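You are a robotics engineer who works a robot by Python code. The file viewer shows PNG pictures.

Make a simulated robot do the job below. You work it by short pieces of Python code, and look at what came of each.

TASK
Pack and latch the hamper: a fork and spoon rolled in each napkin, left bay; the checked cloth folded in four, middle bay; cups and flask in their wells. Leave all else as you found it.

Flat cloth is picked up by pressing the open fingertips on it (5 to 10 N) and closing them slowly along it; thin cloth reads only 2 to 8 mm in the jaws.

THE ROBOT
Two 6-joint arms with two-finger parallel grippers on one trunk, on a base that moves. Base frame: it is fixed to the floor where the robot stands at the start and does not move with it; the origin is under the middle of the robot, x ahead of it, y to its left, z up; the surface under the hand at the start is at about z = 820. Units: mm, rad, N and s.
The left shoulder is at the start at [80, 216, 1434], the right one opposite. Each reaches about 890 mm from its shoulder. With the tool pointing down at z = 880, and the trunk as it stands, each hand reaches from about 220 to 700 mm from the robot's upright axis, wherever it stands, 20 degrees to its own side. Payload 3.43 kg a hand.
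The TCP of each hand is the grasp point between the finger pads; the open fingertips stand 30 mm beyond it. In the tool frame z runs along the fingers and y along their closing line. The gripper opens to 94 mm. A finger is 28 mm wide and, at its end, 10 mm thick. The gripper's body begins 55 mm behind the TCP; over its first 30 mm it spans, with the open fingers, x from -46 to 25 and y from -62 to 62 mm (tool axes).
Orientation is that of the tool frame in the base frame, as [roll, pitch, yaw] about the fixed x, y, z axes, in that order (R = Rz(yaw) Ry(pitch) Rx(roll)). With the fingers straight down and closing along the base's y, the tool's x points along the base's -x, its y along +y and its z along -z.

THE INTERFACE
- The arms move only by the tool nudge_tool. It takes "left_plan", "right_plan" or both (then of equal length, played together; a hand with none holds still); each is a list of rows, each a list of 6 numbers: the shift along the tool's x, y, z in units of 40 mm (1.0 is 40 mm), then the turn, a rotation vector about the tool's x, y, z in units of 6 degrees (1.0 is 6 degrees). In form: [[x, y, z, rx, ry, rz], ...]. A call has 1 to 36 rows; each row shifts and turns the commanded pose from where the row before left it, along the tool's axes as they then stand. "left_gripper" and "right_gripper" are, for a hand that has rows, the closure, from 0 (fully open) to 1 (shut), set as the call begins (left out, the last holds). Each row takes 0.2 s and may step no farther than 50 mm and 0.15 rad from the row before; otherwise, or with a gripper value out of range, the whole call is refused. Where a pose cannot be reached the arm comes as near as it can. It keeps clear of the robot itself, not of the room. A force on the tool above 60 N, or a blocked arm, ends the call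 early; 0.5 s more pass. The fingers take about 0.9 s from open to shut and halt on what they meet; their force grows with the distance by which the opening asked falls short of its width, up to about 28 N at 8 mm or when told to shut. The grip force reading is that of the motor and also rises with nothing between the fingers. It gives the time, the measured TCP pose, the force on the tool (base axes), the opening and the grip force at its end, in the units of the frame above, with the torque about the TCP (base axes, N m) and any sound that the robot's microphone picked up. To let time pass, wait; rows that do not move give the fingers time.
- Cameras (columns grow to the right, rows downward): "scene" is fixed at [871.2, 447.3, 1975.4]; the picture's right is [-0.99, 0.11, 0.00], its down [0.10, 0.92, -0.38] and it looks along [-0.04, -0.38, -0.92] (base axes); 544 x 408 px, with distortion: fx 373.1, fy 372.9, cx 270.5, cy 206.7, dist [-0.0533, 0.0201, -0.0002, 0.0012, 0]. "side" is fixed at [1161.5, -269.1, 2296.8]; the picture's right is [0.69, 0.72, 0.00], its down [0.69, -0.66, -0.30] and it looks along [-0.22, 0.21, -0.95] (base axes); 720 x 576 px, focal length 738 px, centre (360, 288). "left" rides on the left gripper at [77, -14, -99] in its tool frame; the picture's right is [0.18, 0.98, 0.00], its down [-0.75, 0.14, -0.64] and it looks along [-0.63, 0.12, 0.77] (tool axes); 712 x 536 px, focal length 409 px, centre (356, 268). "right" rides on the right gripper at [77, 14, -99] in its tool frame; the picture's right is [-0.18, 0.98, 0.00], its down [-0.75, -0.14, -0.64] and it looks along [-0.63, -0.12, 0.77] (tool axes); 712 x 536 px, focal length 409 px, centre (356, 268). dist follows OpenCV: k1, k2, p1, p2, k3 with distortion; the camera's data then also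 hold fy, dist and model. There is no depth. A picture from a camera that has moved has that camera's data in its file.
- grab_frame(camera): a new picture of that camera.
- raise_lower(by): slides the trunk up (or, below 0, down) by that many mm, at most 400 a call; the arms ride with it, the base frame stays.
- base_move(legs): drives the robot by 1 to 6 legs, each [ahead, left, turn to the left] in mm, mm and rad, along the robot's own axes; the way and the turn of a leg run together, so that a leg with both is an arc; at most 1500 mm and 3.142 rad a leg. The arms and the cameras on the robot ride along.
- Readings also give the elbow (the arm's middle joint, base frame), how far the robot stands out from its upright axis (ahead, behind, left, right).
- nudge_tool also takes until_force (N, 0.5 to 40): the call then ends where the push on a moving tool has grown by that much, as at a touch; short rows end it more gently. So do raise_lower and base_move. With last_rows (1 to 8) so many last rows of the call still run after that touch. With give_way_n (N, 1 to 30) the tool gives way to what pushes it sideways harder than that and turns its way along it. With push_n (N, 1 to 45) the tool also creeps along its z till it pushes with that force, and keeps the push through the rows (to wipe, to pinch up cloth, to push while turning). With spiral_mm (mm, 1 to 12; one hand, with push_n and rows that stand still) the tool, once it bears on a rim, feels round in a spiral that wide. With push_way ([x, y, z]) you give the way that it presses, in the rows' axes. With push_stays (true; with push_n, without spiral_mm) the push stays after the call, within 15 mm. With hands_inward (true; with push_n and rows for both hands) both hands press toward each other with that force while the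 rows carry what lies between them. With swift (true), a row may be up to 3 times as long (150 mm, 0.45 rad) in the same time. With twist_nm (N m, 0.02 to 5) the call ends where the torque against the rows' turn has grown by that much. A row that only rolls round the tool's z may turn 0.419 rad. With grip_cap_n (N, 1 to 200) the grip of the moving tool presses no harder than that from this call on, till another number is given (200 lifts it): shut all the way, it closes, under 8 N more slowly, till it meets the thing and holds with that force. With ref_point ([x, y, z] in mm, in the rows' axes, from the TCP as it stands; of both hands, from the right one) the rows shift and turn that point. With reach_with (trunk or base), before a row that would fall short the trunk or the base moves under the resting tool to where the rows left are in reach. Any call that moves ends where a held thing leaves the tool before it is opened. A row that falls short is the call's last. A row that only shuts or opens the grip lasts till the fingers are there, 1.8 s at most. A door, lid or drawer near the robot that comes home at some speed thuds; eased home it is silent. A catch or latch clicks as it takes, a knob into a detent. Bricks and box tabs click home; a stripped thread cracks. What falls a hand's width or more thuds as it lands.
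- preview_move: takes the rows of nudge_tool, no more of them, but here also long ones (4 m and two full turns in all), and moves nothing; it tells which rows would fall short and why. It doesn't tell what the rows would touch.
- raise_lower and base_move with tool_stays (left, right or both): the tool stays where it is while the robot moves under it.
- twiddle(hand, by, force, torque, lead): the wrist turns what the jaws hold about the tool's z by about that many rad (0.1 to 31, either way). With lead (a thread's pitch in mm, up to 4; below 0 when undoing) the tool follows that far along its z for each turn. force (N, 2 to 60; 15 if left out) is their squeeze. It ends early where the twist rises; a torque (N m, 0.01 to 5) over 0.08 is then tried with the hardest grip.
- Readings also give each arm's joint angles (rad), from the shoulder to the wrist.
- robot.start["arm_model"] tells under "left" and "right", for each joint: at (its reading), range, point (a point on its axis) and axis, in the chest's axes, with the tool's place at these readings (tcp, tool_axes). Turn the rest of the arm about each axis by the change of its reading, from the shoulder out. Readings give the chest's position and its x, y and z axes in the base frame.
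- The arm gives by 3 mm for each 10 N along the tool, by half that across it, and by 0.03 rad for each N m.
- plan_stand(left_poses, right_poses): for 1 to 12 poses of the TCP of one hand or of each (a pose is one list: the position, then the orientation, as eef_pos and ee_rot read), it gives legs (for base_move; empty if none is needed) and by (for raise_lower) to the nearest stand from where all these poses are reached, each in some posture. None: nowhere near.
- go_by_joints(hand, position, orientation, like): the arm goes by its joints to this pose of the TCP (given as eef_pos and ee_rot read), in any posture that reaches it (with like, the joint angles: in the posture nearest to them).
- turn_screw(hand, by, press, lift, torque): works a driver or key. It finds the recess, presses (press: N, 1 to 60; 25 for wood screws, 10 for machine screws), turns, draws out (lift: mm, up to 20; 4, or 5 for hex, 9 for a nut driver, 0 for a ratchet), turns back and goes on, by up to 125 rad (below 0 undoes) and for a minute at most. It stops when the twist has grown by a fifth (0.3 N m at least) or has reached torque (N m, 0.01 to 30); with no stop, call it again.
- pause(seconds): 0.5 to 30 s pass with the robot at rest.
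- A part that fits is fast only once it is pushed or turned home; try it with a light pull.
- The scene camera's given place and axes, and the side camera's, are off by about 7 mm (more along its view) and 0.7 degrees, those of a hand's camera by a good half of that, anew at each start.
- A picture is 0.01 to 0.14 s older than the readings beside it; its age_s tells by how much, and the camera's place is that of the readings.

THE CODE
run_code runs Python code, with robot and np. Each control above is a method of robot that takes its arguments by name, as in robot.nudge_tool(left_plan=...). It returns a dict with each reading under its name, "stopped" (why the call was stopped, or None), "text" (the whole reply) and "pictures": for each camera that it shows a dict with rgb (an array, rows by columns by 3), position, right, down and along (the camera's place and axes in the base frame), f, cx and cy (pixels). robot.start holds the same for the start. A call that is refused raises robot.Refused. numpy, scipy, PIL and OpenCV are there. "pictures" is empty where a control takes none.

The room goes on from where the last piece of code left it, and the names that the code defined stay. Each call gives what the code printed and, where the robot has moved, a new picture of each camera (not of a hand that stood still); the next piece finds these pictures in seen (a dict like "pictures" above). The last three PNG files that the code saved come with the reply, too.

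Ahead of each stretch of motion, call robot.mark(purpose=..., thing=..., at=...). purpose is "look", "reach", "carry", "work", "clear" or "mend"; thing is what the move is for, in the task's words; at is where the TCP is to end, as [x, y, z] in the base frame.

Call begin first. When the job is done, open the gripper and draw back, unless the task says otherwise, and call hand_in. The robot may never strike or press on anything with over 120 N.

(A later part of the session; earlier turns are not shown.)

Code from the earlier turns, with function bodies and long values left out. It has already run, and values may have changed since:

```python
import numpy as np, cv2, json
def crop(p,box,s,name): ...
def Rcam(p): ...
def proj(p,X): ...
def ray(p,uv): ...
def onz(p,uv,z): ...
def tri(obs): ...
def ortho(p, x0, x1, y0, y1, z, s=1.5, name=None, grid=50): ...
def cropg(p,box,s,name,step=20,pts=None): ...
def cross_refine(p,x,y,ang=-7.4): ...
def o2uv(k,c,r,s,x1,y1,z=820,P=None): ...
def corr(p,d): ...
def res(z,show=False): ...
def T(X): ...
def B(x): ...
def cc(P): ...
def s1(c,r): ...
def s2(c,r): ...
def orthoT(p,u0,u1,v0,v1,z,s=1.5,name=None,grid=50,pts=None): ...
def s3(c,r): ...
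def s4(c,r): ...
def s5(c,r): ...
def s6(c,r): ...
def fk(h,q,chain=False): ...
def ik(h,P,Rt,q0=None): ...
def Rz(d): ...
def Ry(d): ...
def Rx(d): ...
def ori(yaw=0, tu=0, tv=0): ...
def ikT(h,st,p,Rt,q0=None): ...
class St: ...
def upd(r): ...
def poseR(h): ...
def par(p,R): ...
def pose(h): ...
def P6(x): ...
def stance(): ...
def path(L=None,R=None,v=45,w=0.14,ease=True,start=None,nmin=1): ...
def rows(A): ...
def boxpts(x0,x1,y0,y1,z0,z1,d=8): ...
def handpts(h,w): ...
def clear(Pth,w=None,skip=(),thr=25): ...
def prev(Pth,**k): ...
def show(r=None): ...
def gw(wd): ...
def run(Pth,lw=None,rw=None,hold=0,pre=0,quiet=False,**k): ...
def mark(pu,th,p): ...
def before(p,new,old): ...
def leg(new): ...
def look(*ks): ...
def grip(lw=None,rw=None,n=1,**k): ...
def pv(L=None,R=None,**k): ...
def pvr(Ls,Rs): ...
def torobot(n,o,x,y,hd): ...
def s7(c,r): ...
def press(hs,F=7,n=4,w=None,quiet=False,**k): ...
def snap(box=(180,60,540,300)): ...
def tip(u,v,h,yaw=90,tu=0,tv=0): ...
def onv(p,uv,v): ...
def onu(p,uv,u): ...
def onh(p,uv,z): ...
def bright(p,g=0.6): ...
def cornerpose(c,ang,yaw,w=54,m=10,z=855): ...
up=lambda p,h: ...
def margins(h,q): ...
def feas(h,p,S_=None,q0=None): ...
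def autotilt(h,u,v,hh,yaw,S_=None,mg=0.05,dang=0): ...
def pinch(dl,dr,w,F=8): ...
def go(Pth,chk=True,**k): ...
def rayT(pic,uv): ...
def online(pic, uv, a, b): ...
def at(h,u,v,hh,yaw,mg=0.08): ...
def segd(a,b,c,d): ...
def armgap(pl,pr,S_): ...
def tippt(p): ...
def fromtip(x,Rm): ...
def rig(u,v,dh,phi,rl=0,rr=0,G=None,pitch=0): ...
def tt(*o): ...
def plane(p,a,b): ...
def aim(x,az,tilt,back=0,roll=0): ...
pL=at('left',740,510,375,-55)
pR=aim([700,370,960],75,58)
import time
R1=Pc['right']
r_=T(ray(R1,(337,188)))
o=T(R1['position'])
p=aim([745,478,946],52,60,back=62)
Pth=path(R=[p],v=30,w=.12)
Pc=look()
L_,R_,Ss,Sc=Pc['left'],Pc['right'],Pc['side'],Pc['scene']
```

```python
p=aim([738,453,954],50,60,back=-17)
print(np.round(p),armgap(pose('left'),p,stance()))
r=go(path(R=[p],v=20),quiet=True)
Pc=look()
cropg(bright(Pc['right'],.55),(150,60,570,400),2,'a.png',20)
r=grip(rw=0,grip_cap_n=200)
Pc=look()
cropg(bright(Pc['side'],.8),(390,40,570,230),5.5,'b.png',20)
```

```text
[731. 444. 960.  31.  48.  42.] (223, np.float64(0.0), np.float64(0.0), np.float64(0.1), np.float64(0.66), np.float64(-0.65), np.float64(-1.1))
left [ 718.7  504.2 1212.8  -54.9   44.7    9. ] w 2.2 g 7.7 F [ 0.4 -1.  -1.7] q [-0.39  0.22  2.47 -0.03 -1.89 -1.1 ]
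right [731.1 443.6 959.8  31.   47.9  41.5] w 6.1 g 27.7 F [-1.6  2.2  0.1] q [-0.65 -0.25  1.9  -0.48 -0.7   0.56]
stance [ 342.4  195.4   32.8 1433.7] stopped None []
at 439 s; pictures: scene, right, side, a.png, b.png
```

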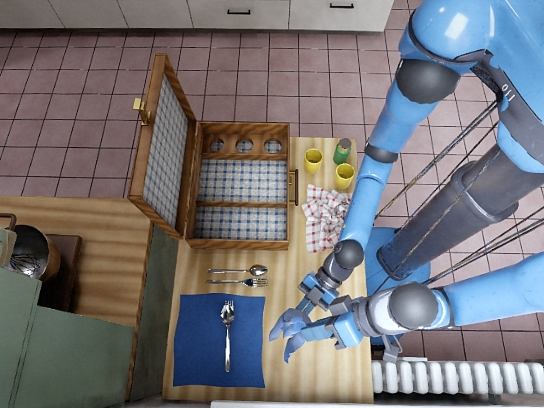

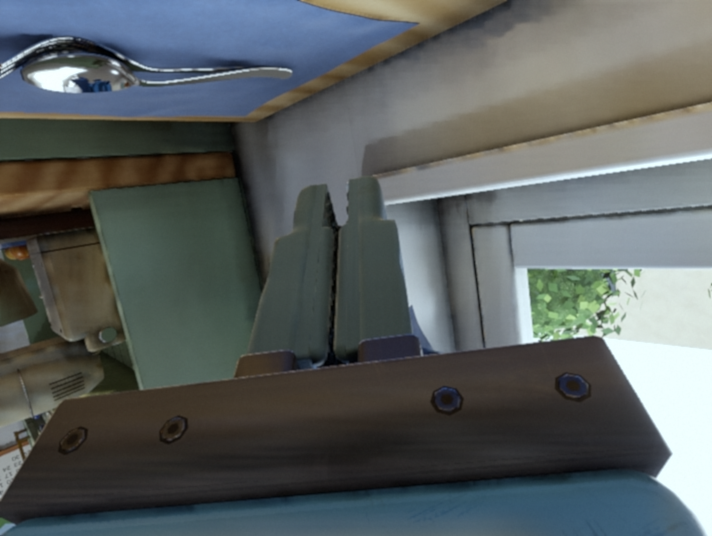

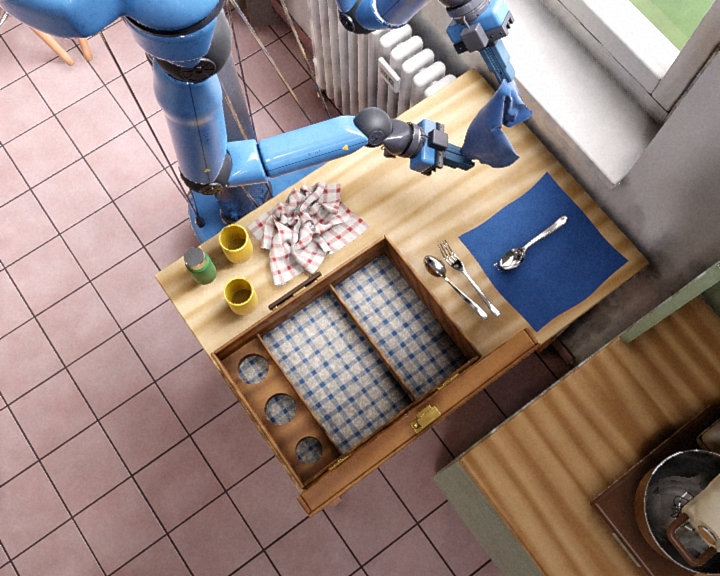

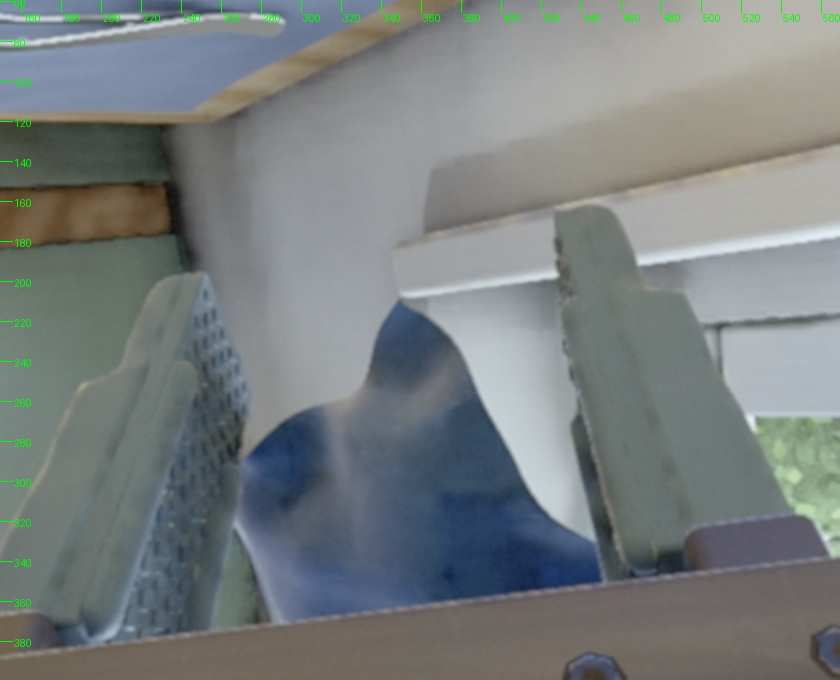

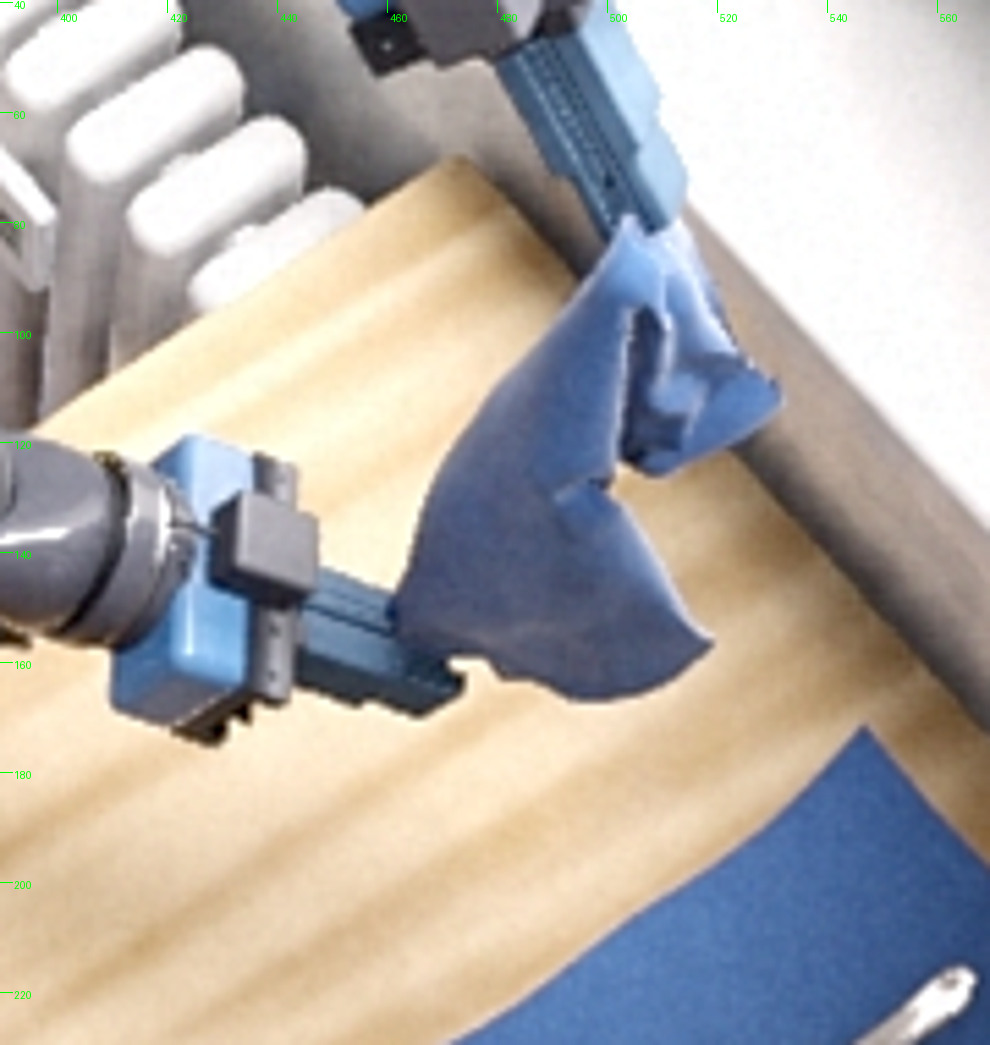

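```python
l0,r0=pose('left'),pose('right')
WL=[at('left',745,545,310,-62),at('left',750,572,225,-75)]
WR=[aim([745,410,985],62,42,back=-12),aim([752,342,1044],80,18)]
Pth=path(L=WL,R=WR,v=26,w=.12); prev(Pth)
print([round(float(np.linalg.norm(tippt(a)-(tippt(b)-15*ori(*b[3:])[:,2])))) for a,b in zip(Pth['left'],Pth['right'])])
print([armgap(a,b,stance()) for a,b in zip(Pth['left'][-1:],Pth['right'][-1:])])
```

```text
rows 9 | right hand would fall short: row 9 (row 9: joint 5 at its end (1 is at the shoulder); short by 8.0 mm and 0.035 rad; the last pose is in reach with the trunk moved by 50.0 mm; with reach_with the robot looks for a place from which the rows are in reach)
clear {}
[246, 237, 220, 206, 197, 195, 200, 211, 227, 235]
[(264, np.float64(0.0), np.float64(9.8), np.float64(0.1), np.float64(0.0), np.float64(-0.21), np.float64(-1.61))]
at 439 s; pictures: scene, side
```

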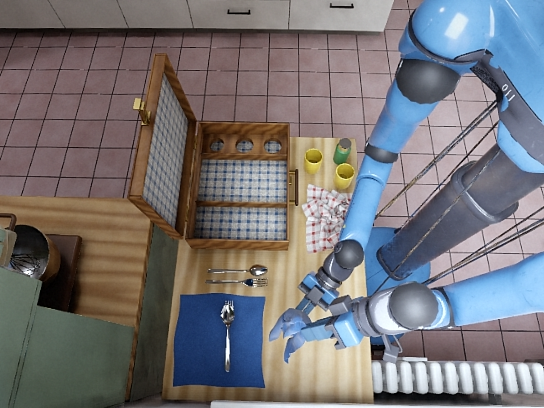

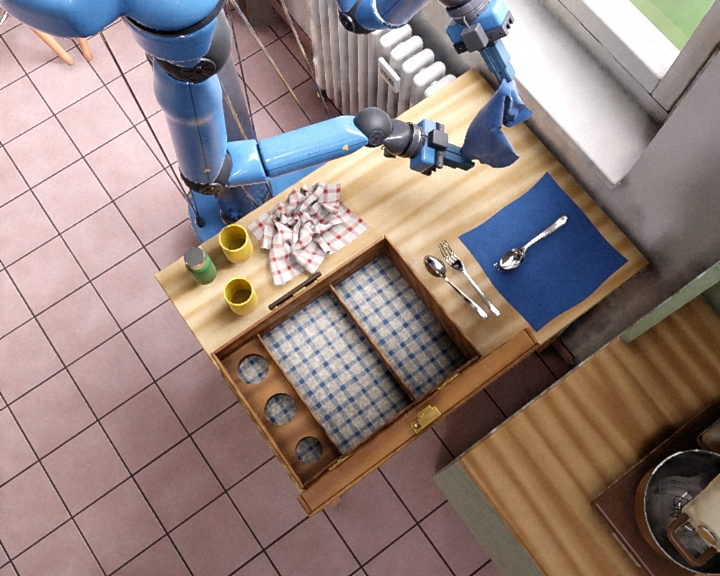

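```python
WL=[at('left',745,552,305,-62),at('left',750,575,215,-75)]
WR=[aim([745,402,985],62,46,back=-12),aim([752,342,1040],72,27)]
Pth=path(L=WL,R=WR,v=26,w=.12)
print([round(float(np.linalg.norm(tippt(a)-(tippt(b)-15*ori(*b[3:])[:,2])))) for a,b in zip(Pth['left'],Pth['right'])])
mark('mend','napkin 1, spread between the hands',WR[-1])
r=go(Pth,hold=2)
Pc=look()
L_,R_,Ss,Sc=Pc['left'],Pc['right'],Pc['side'],Pc['scene']
cropg(bright(Ss,.8),(390,70,570,240),6,'b.png',20)
cropg(bright(Sc,.7),(250,260,370,400),7,'c.png',10)
```

```text
[246, 237, 221, 210, 204, 206, 216, 232, 240]
left [ 741.5  572.1 1064.7  -75.    17.2    5.7] w 2.2 g 8.2 F [ 0.  -1.6  1.3] q [-0.25  0.28  1.95  0.   -1.91 -1.62]
right [ 747.7  328.3 1067.    69.9    9.    25.9] w 6.5 g 27.5 F [-1.6  1.9 -1.8] q [-0.18 -0.1   2.39  0.23 -1.85 -0.39]
stance [ 342.5  195.6   32.8 1433.7] stopped None []
at 443 s; pictures: scene, right, left, side, b.png, c.png
```

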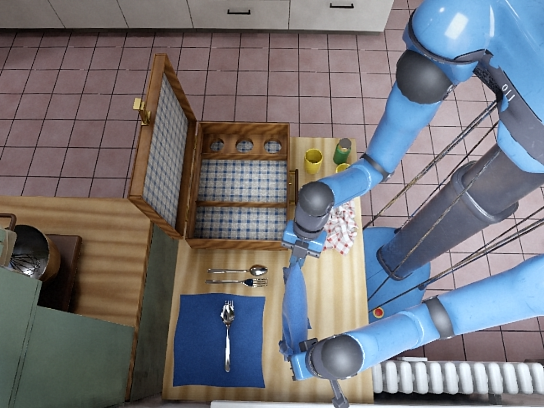

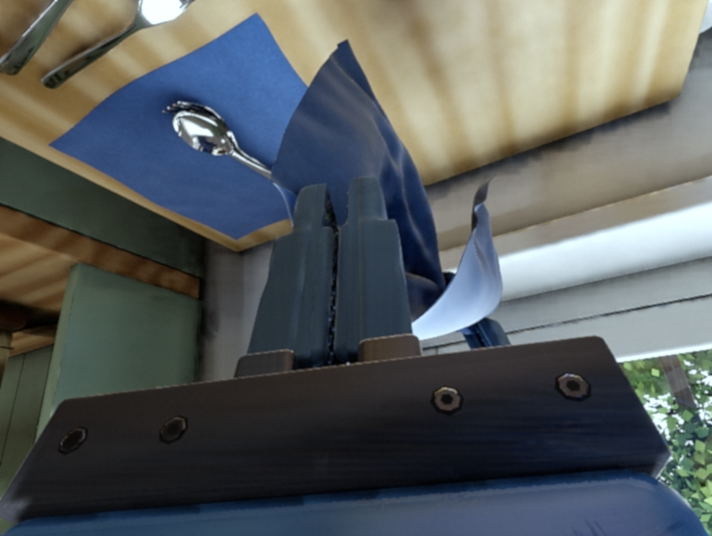

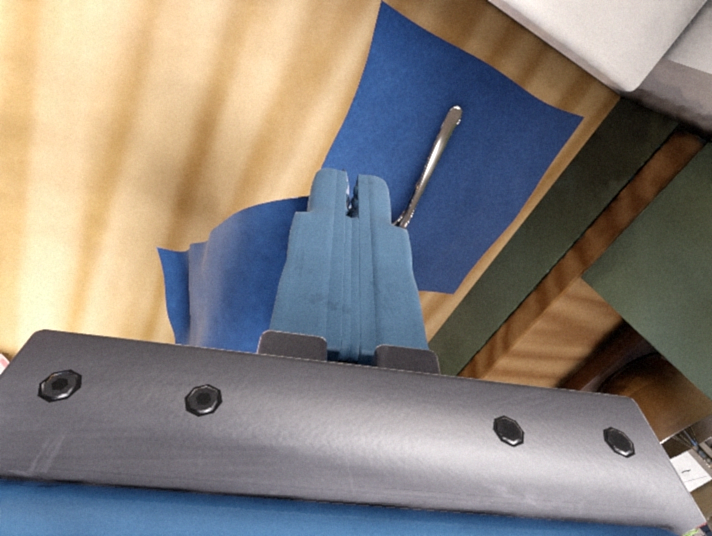

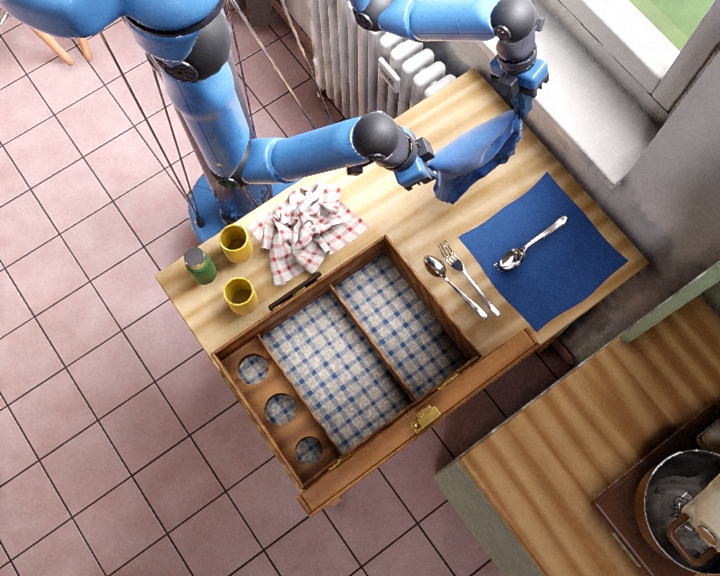

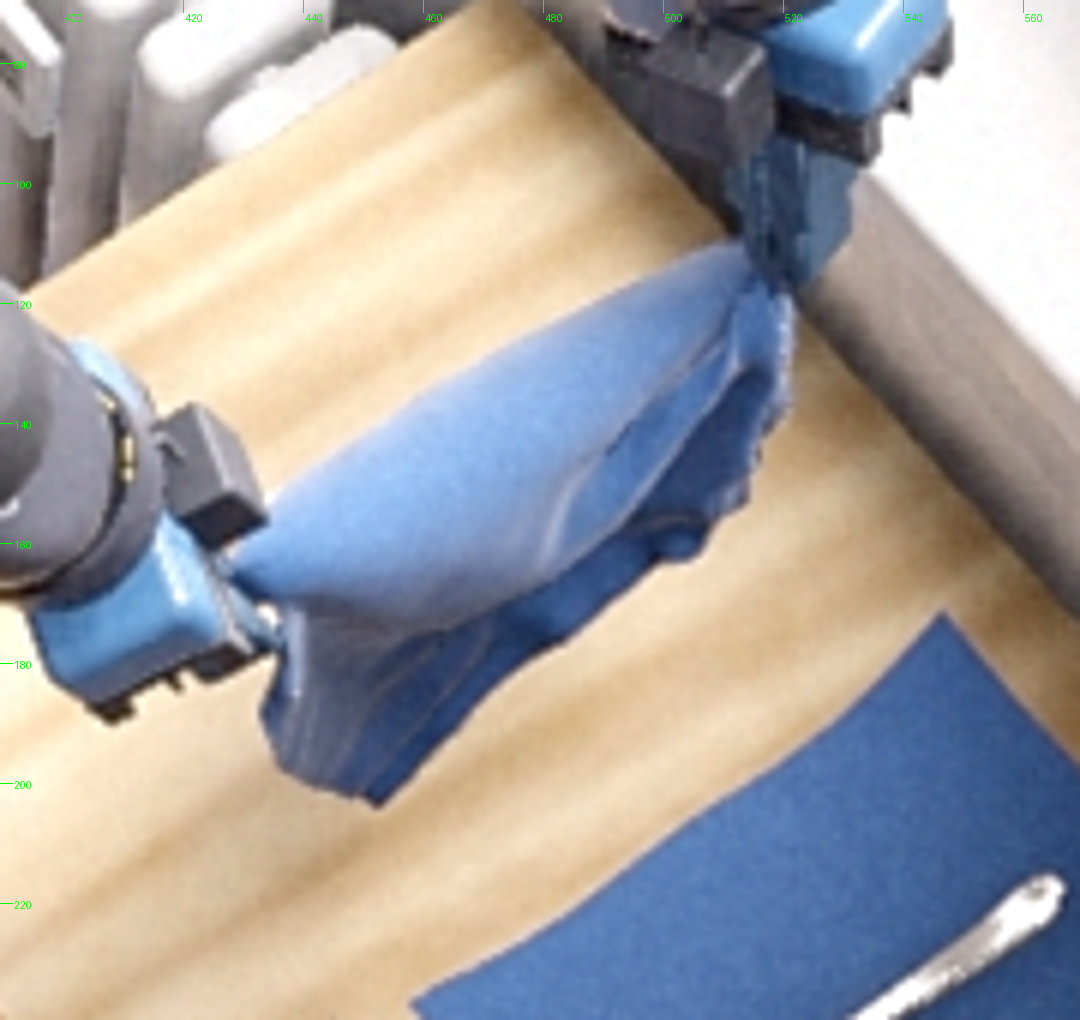

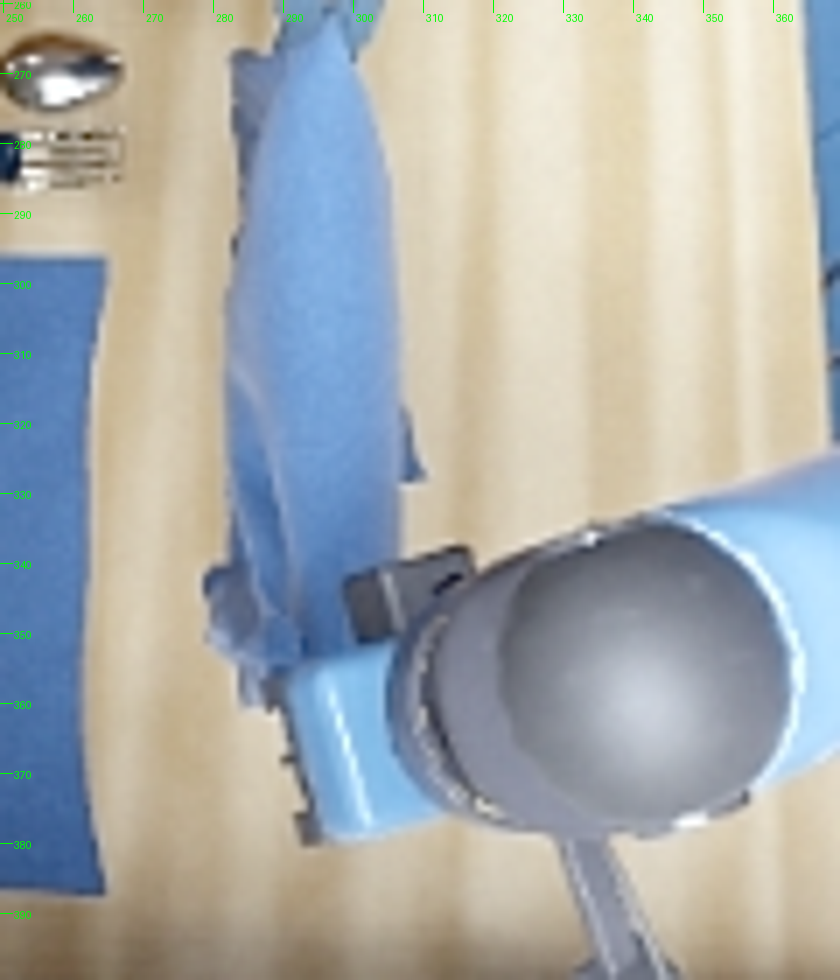

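```python
print('near flap corner',tt((L_,(158,248)),(Sc,(310,328)),(R_,(497,178))))
print('far flap corner',tt((R_,(347,40)),(Ss,(452,204))),tt((R_,(347,40)),(Sc,(283,267))),tt((Ss,(452,204)),(Sc,(283,267))))
print('far +v',tt((Ss,(505,162)),(Sc,(279,341))))
print(tippt(pose('left')),tippt(pose('right')))
cropg(bright(R_,.55),(240,20,540,370),3.2,'a.png',20)
cropg(bright(L_,.7),(130,150,420,370),4,'b.png',20)
```

```text
near flap corner (array([703.7, 482.8, 958.6]), array([2.4, 2.3, 0.9]))
far flap corner (array([771.9, 405.7, 861.6]), array([0.8, 0.8])) (array([760.3, 328.4, 962.5]), array([19.1, 19.1])) (array([ 797.7,  342.1, 1014.2]), array([19.5, 19.5]))
far +v (array([787.1, 516.2, 949.6]), array([0.9, 0.9]))
[ 750.36758428  575.13869282 1036.18527233] [ 751.87405243  341.39589557 1040.33498566]
at 443 s; pictures: a.png, b.png
```

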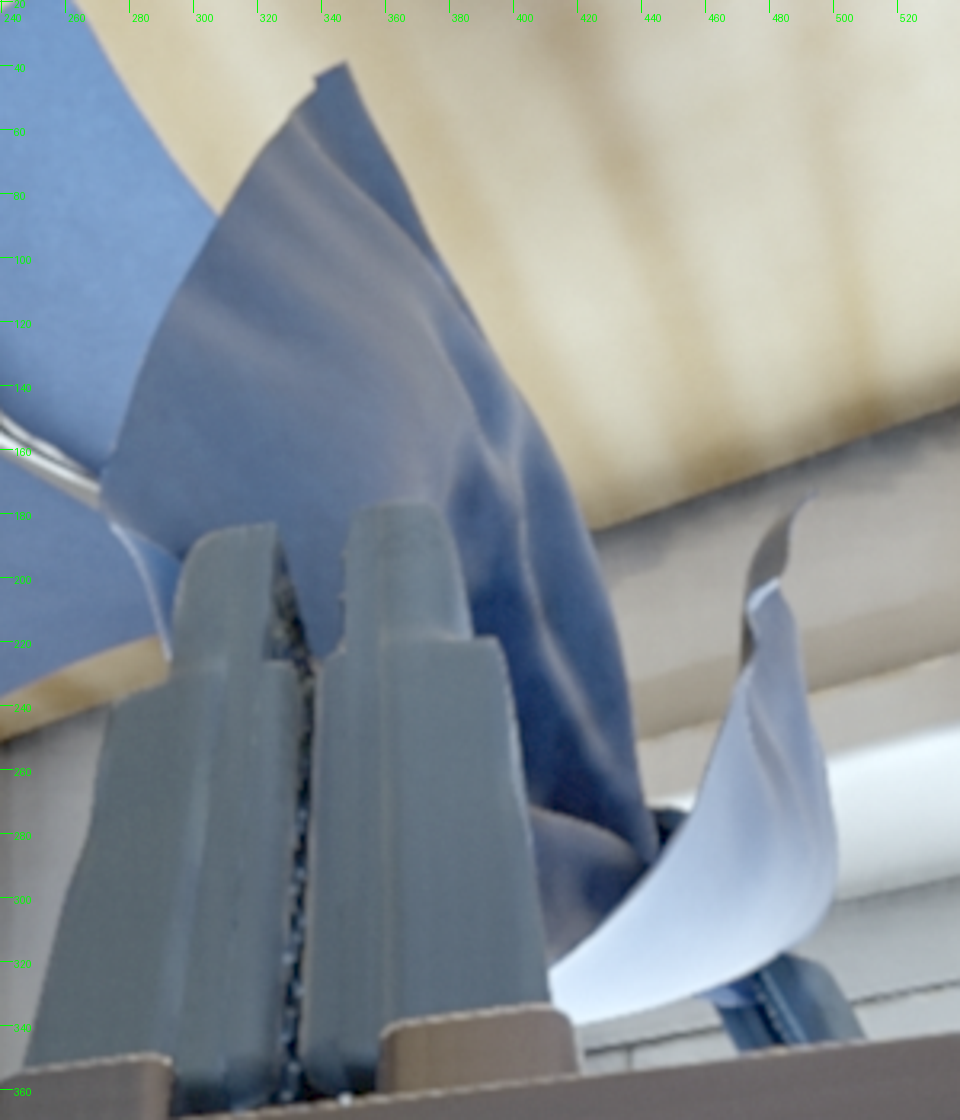

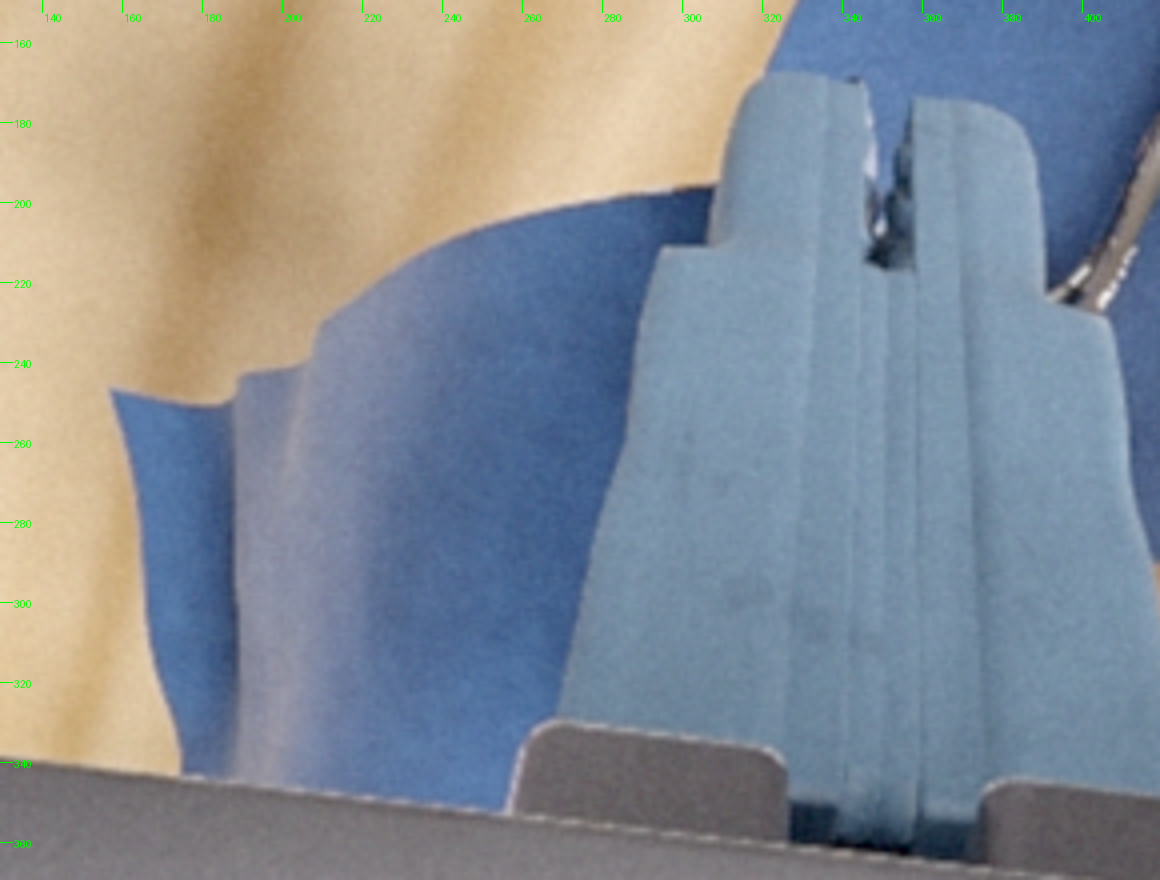

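```python
pR=at('right',750,410,350,72,mg=.06); print(np.round(pR))
pL=aim([640,520,975],-15,55); pL[3]=pL[3]
print(np.round(pL),armgap(pL,pR,stance()))
for az in(0,-10,-20,-30):
    p=aim([650,500,975],az,55); print(az,np.round(p),armgap(p,pR,stance()))
l0=pose('left')
WL=[l0+P6([-12,8,6]),at('left',690,560,185,-40),aim([650,510,975],-20,52)]
WR=[pose('right')+P6([0,6,12]),at('right',752,385,300,72,mg=.06),pR]
Pth=path(L=WL,R=WR,v=30,w=.12); prev(Pth,w={'left':50})
print([armgap(a,b,stance())[0] for a,b in zip(Pth['left'],Pth['right'])])
```

```text
Traceback (most recent call last):
  File "code187", line 1, in <module>
    pR=at('right',750,410,350,72,mg=.06); print(np.round(pR))
                                                ~~~~~~~~^^^^
TypeError: loop of ufunc does not support argument 0 of type NoneType which has no callable rint method
at 443 s; pictures: none, as the robot has not moved
```

```python
for u,v in((750,410),(760,440),(770,470),(790,450),(780,500)):
    for hh in(310,330,350):
        p=at('right',u,v,hh,72,mg=.05); print(u,v,hh,None if p is None else np.round(p))
```

```text
750 410 310 [ 741.  395. 1155.   72.   19.   30.]
750 410 330 [ 741.  393. 1174.   72.   21.   34.]
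750 410 350 None
760 440 310 [ 752.  425. 1156.   72.   18.   29.]
760 440 330 [ 751.  424. 1175.   72.   20.   32.]
760 440 350 [ 751.  422. 1194.   72.   22.   36.]
770 470 310 [ 763.  456. 1157.   72.   16.   28.]
770 470 330 [ 762.  455. 1175.   72.   18.   31.]
770 470 350 [ 761.  453. 1194.   72.   20.   34.]
790 450 310 [ 781.  436. 1156.   72.   19.   28.]
790 450 330 [ 781.  435. 1175.   72.   20.   30.]
790 450 350 [ 780.  434. 1194.   72.   22.   33.]
780 500 310 [ 773.  487. 1157.   72.   15.   26.]
780 500 330 [ 772.  485. 1176.   72.   17.   30.]
780 500 350 [ 772.  484. 1195.   72.   19.   33.]
at 443 s; pictures: none, as the robot has not moved
```

```python
pR=at('right',775,460,335,72,mg=.06); print(np.round(pR))
for az in(0,-10,-20,-30):
  for tl in(45,55):
    p=aim([665,510,965],az,tl); print(az,tl,np.round(p),armgap(p,pR,stance()))
l0=pose('left')
WL=[l0+P6([-12,6,6]),at('left',700,555,185,-45),aim([665,515,965],-10,45)]
WR=[pose('right')+P6([0,6,12]),at('right',762,400,290,72,mg=.06),pR]
Pth=path(L=WL,R=WR,v=30,w=.12); prev(Pth,w={'left':50})
print([armgap(a,b,stance())[0] for a,b in zip(Pth['left'],Pth['right'])])
```

```text
[ 766.  444. 1180.   72.   20.   32.]
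0 45 [644. 510. 986.  -0.  45.   0.] (285, np.float64(0.0), np.float64(0.0), np.float64(0.37), np.float64(0.08), np.float64(-0.42), np.float64(-0.44))
0 55 [640. 510. 982.  -0.  55.   0.] (310, np.float64(0.0), np.float64(0.0), np.float64(0.41), np.float64(0.08), np.float64(-0.42), np.float64(-0.61))
-10 45 [644. 514. 986.  -7.  45.  -7.] (295, np.float64(0.0), np.float64(0.0), np.float64(0.4), np.float64(0.08), np.float64(-0.42), np.float64(-0.7))
-10 55 [641. 514. 982.  -6.  55.  -8.] (323, np.float64(0.0), np.float64(0.0), np.float64(0.45), np.float64(0.08), np.float64(-0.42), np.float64(-0.9))
-20 45 [645. 517. 986. -14.  43. -14.] (302, np.float64(0.0), np.float64(0.0), np.float64(0.45), np.float64(0.08), np.float64(-0.42), np.float64(-0.91))
-20 55 [642. 518. 982. -12.  53. -16.] (334, np.float64(0.0), np.float64(0.0), np.float64(0.51), np.float64(0.08), np.float64(-0.42), np.float64(-1.09))
-30 45 [647. 521. 986. -22.  41. -21.] (307, np.float64(0.0), np.float64(0.0), np.float64(0.48), np.float64(0.08), np.float64(-0.42), np.float64(-1.08))
-30 55 [644. 522. 982. -18.  51. -24.] (342, np.float64(0.0), np.float64(0.0), np.float64(0.57), np.float64(0.08), np.float64(-0.42), np.float64(-1.22))
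rows 14 | every row is in reach
clear {}
[272, 274, 258, 243, 230, 217, 204, 198, 200, 210, 224, 243, 264, 287, 297]
at 446 s; pictures: scene, side
```

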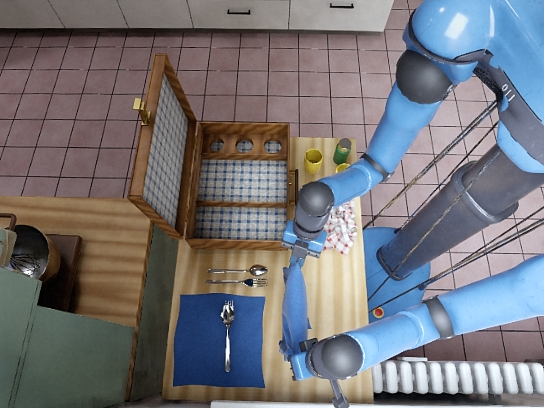

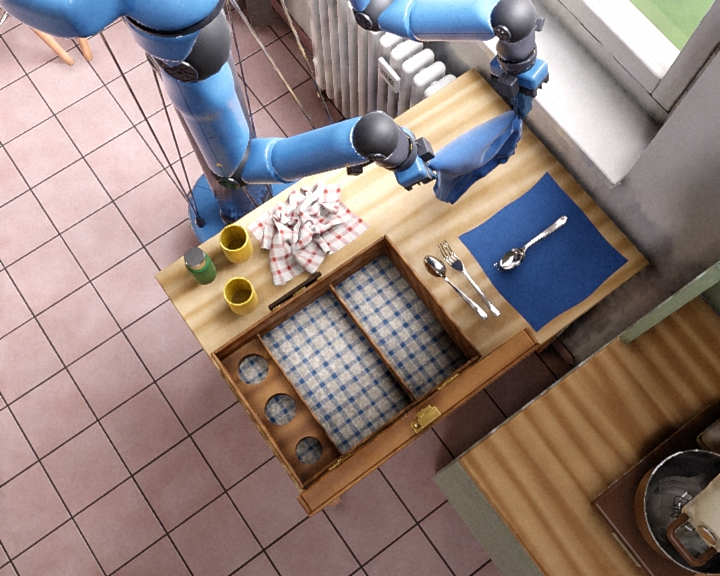

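```python
mark('mend','napkin 1, hung by one corner',pR)
r=go(Pth,lw=54,pre=2,hold=2)
time.sleep(2)
Pc=look()
L_,R_,Ss,Sc=Pc['left'],Pc['right'],Pc['side'],Pc['scene']
cropg(bright(Ss,.8),(400,70,570,240),6,'b.png',20)
cropg(bright(Sc,.7),(240,270,350,380),9,'c.png',10)
cropg(bright(L_,.7),(150,0,560,370),2.7,'a.png',20)
```

```text
left [644.4 519.2 986.4  -7.1  44.5  -6.9] w 54.0 g 0.1 F [ 0.5  1.3 -0.2] q [-0.04 -0.3   2.16  0.5  -1.25 -0.72]
right [ 766.1  444.6 1179.4   72.    20.    32.1] w 6.5 g 27.8 F [-3.1  0.1 -0.5] q [-0.42  0.26  2.31  0.05 -1.93 -0.33]
stance [ 342.5  195.6   32.8 1433.7] stopped None []
at 454 s; pictures: scene, right, left, side, b.png, c.png, a.png
```

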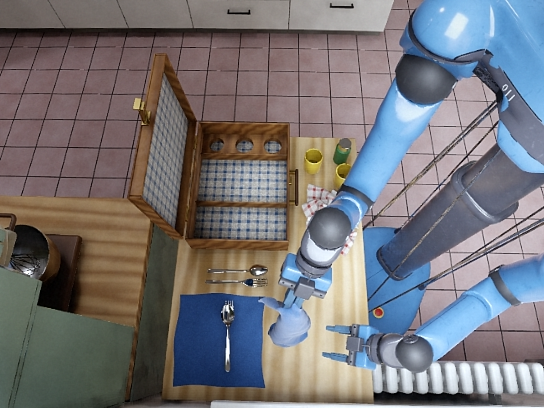

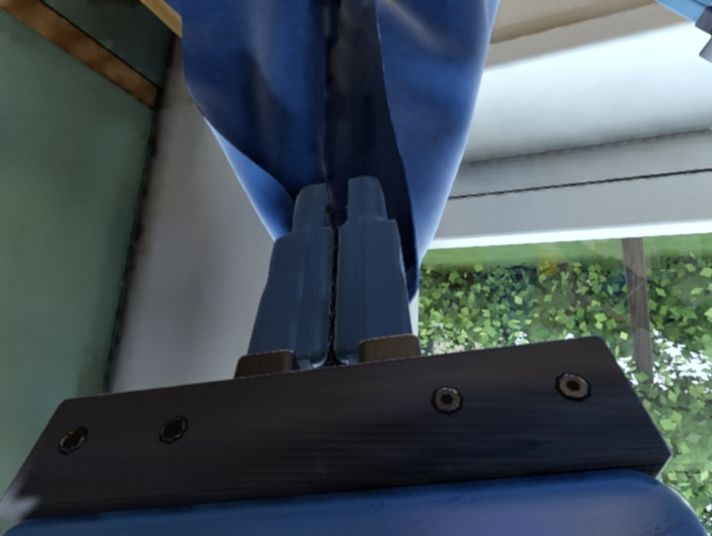

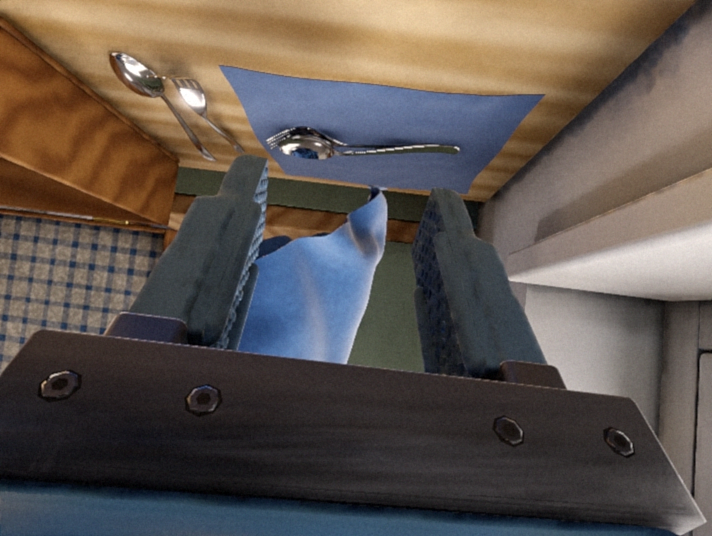

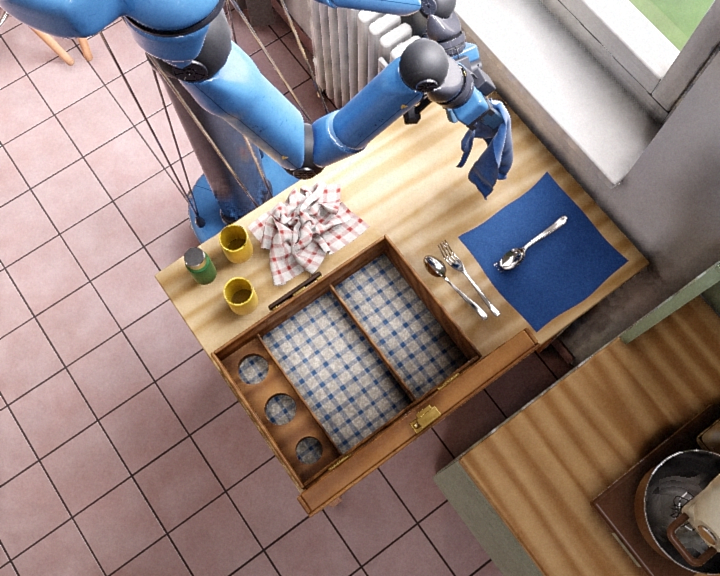

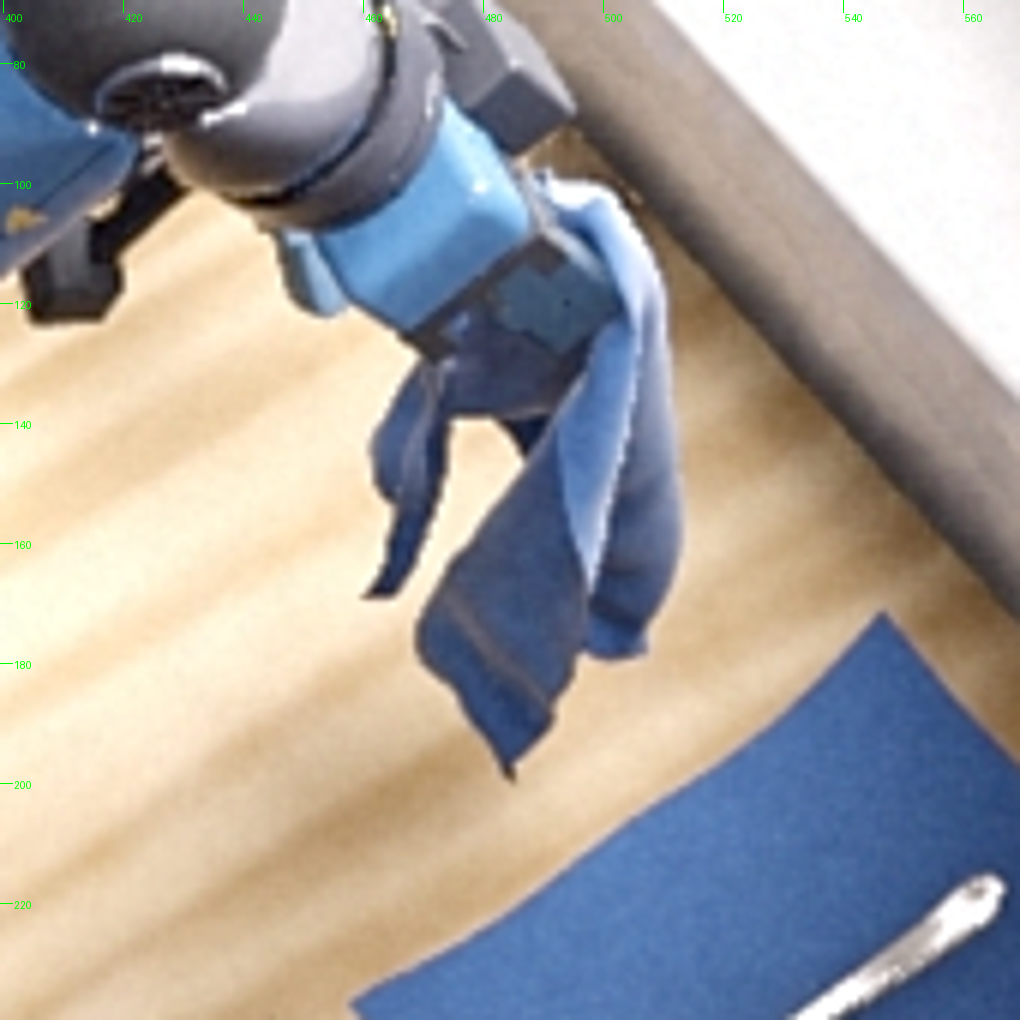

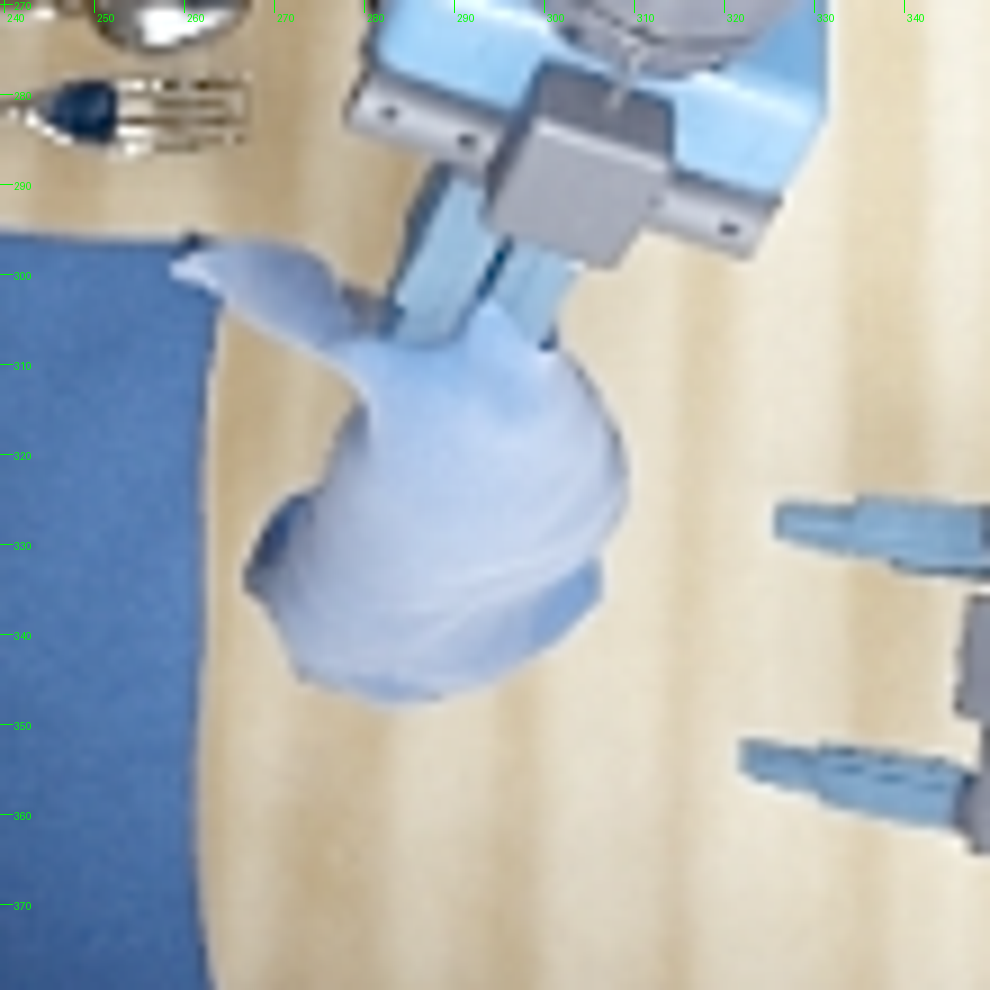

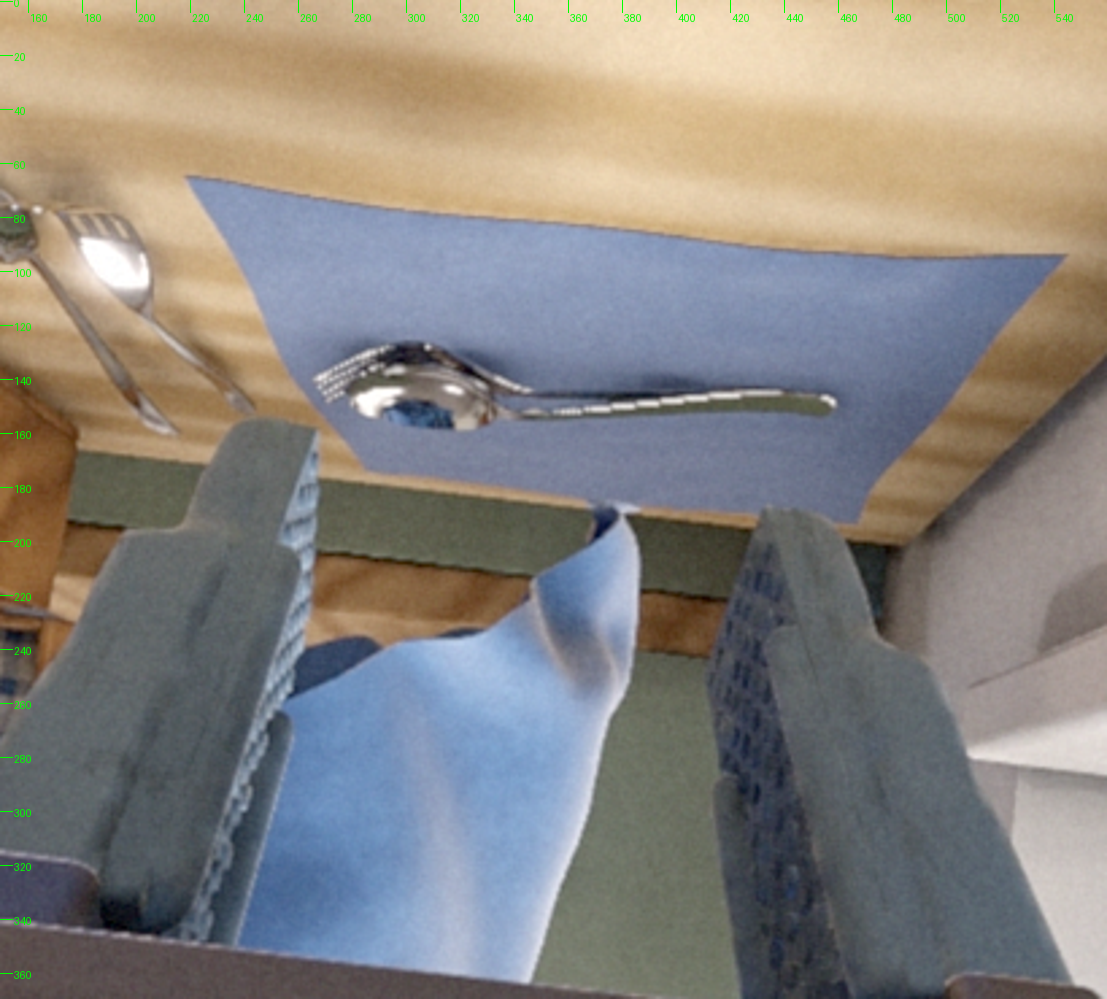

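```python
print('F',tt((Ss,(485,199)),(Sc,(258.5,299))),tt((Ss,(485,199)),(Sc,(261,296))))
print('M',tt((Ss,(507,178)),(L_,(378,187))),tt((Ss,(497,178)),(L_,(378,187))),tt((Sc,(273,344)),(L_,(378,187))))
for z in(940,970,1000,1030,1060):
    x=onh(Ss,(460,169),z); print(np.round(x),np.round(proj(L_,B(x))),np.round(proj(Sc,B(x))),np.round(proj(R_,B(x))))
cropg(bright(L_,.7),(0,130,300,380),3.5,'a.png',20)
```

```text
F (array([840.8, 414.5, 994.5]), array([1.2, 1.2])) (array([ 838.4,  409.8, 1001. ]), array([3.4, 3.4]))
M (array([807.5, 519.3, 910.6]), array([3.9, 3.9])) (array([795.6, 511.7, 910.9]), array([12.4, 12.4])) (array([801.6, 522.8, 914.1]), array([0.2, 0.2]))
[743. 437. 940.] [[224. 182.]] [[295. 311.]] [[ 428. -312.]]
[753. 425. 970.] [[201. 235.]] [[292. 305.]] [[ 393. -293.]]
[ 763.  412. 1000.] [[179. 284.]] [[289. 298.]] [[ 351. -269.]]
[ 773.  400. 1030.] [[158. 331.]] [[286. 292.]] [[ 300. -241.]]
[ 782.  388. 1060.] [[139. 375.]] [[282. 284.]] [[ 237. -206.]]
at 454 s; pictures: a.png
```

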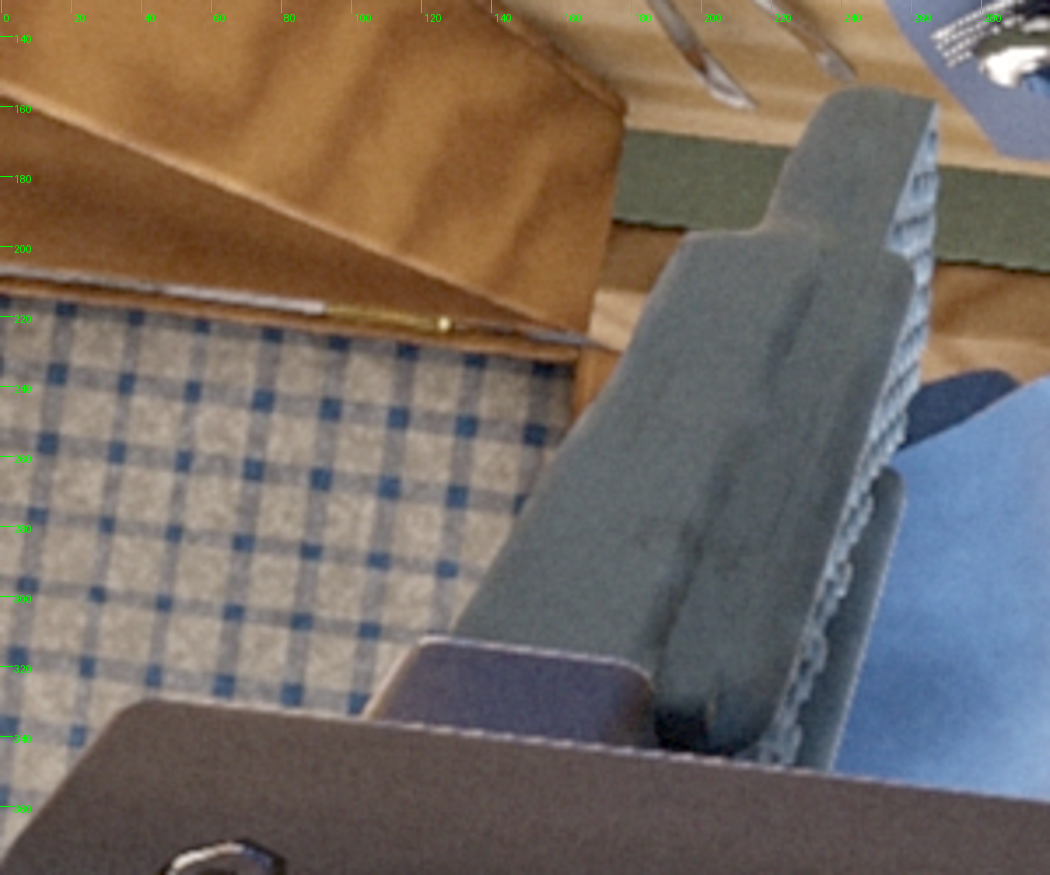

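```python
p=aim([762,412,1000],-15,58,back=58); print(np.round(p),armgap(p,pose('right'),stance()))
p2=aim([762,412,1010],-15,58,back=-15); print(np.round(p2),armgap(p2,pose('right'),stance()))
Pth=path(L=[p],v=34,w=.12); prev(Pth,w={'left':50})
mark('mend','second corner of napkin 1',p2)
L1=L_
r=go(Pth,lw=50,hold=1)
Pc=look()
L_,R_,Ss,Sc=Pc['left'],Pc['right'],Pc['side'],Pc['scene']
cropg(bright(L_,.7),(150,0,560,370),2.7,'a.png',20,pts=[proj(L_,B(onh(Ss,(460,169),z)))[0] for z in(960,980,1000,1020,1040)])
cropg(bright(Ss,.8),(400,70,570,240),6,'b.png',20)
```

```text
[ 690.  431. 1047.   -8.   57.  -13.] (220, np.float64(0.0), np.float64(0.0), np.float64(0.33), np.float64(0.08), np.float64(-0.42), np.float64(-0.55))
[ 750.  415. 1018.   -8.   57.  -13.] (201, np.float64(0.0), np.float64(0.0), np.float64(0.54), np.float64(0.08), np.float64(-0.42), np.float64(-0.48))
rows 5 | every row is in reach
clear {}
left [ 689.3  429.5 1046.6   -8.2   57.1  -12.8] w 50.0 g 0.1 F [0.9 0.7 0.3] q [-0.34 -0.31  2.24  0.49 -1.04 -0.55]
right [ 765.9  444.4 1179.5   72.    20.    32.1] w 6.5 g 27.5 F [-3.   0.  -0.5] q [-0.42  0.26  2.31  0.05 -1.93 -0.33]
stance [ 342.4  195.3   32.8 1433.7] stopped None []
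at 457 s; pictures: scene, left, side, a.png, b.png
```

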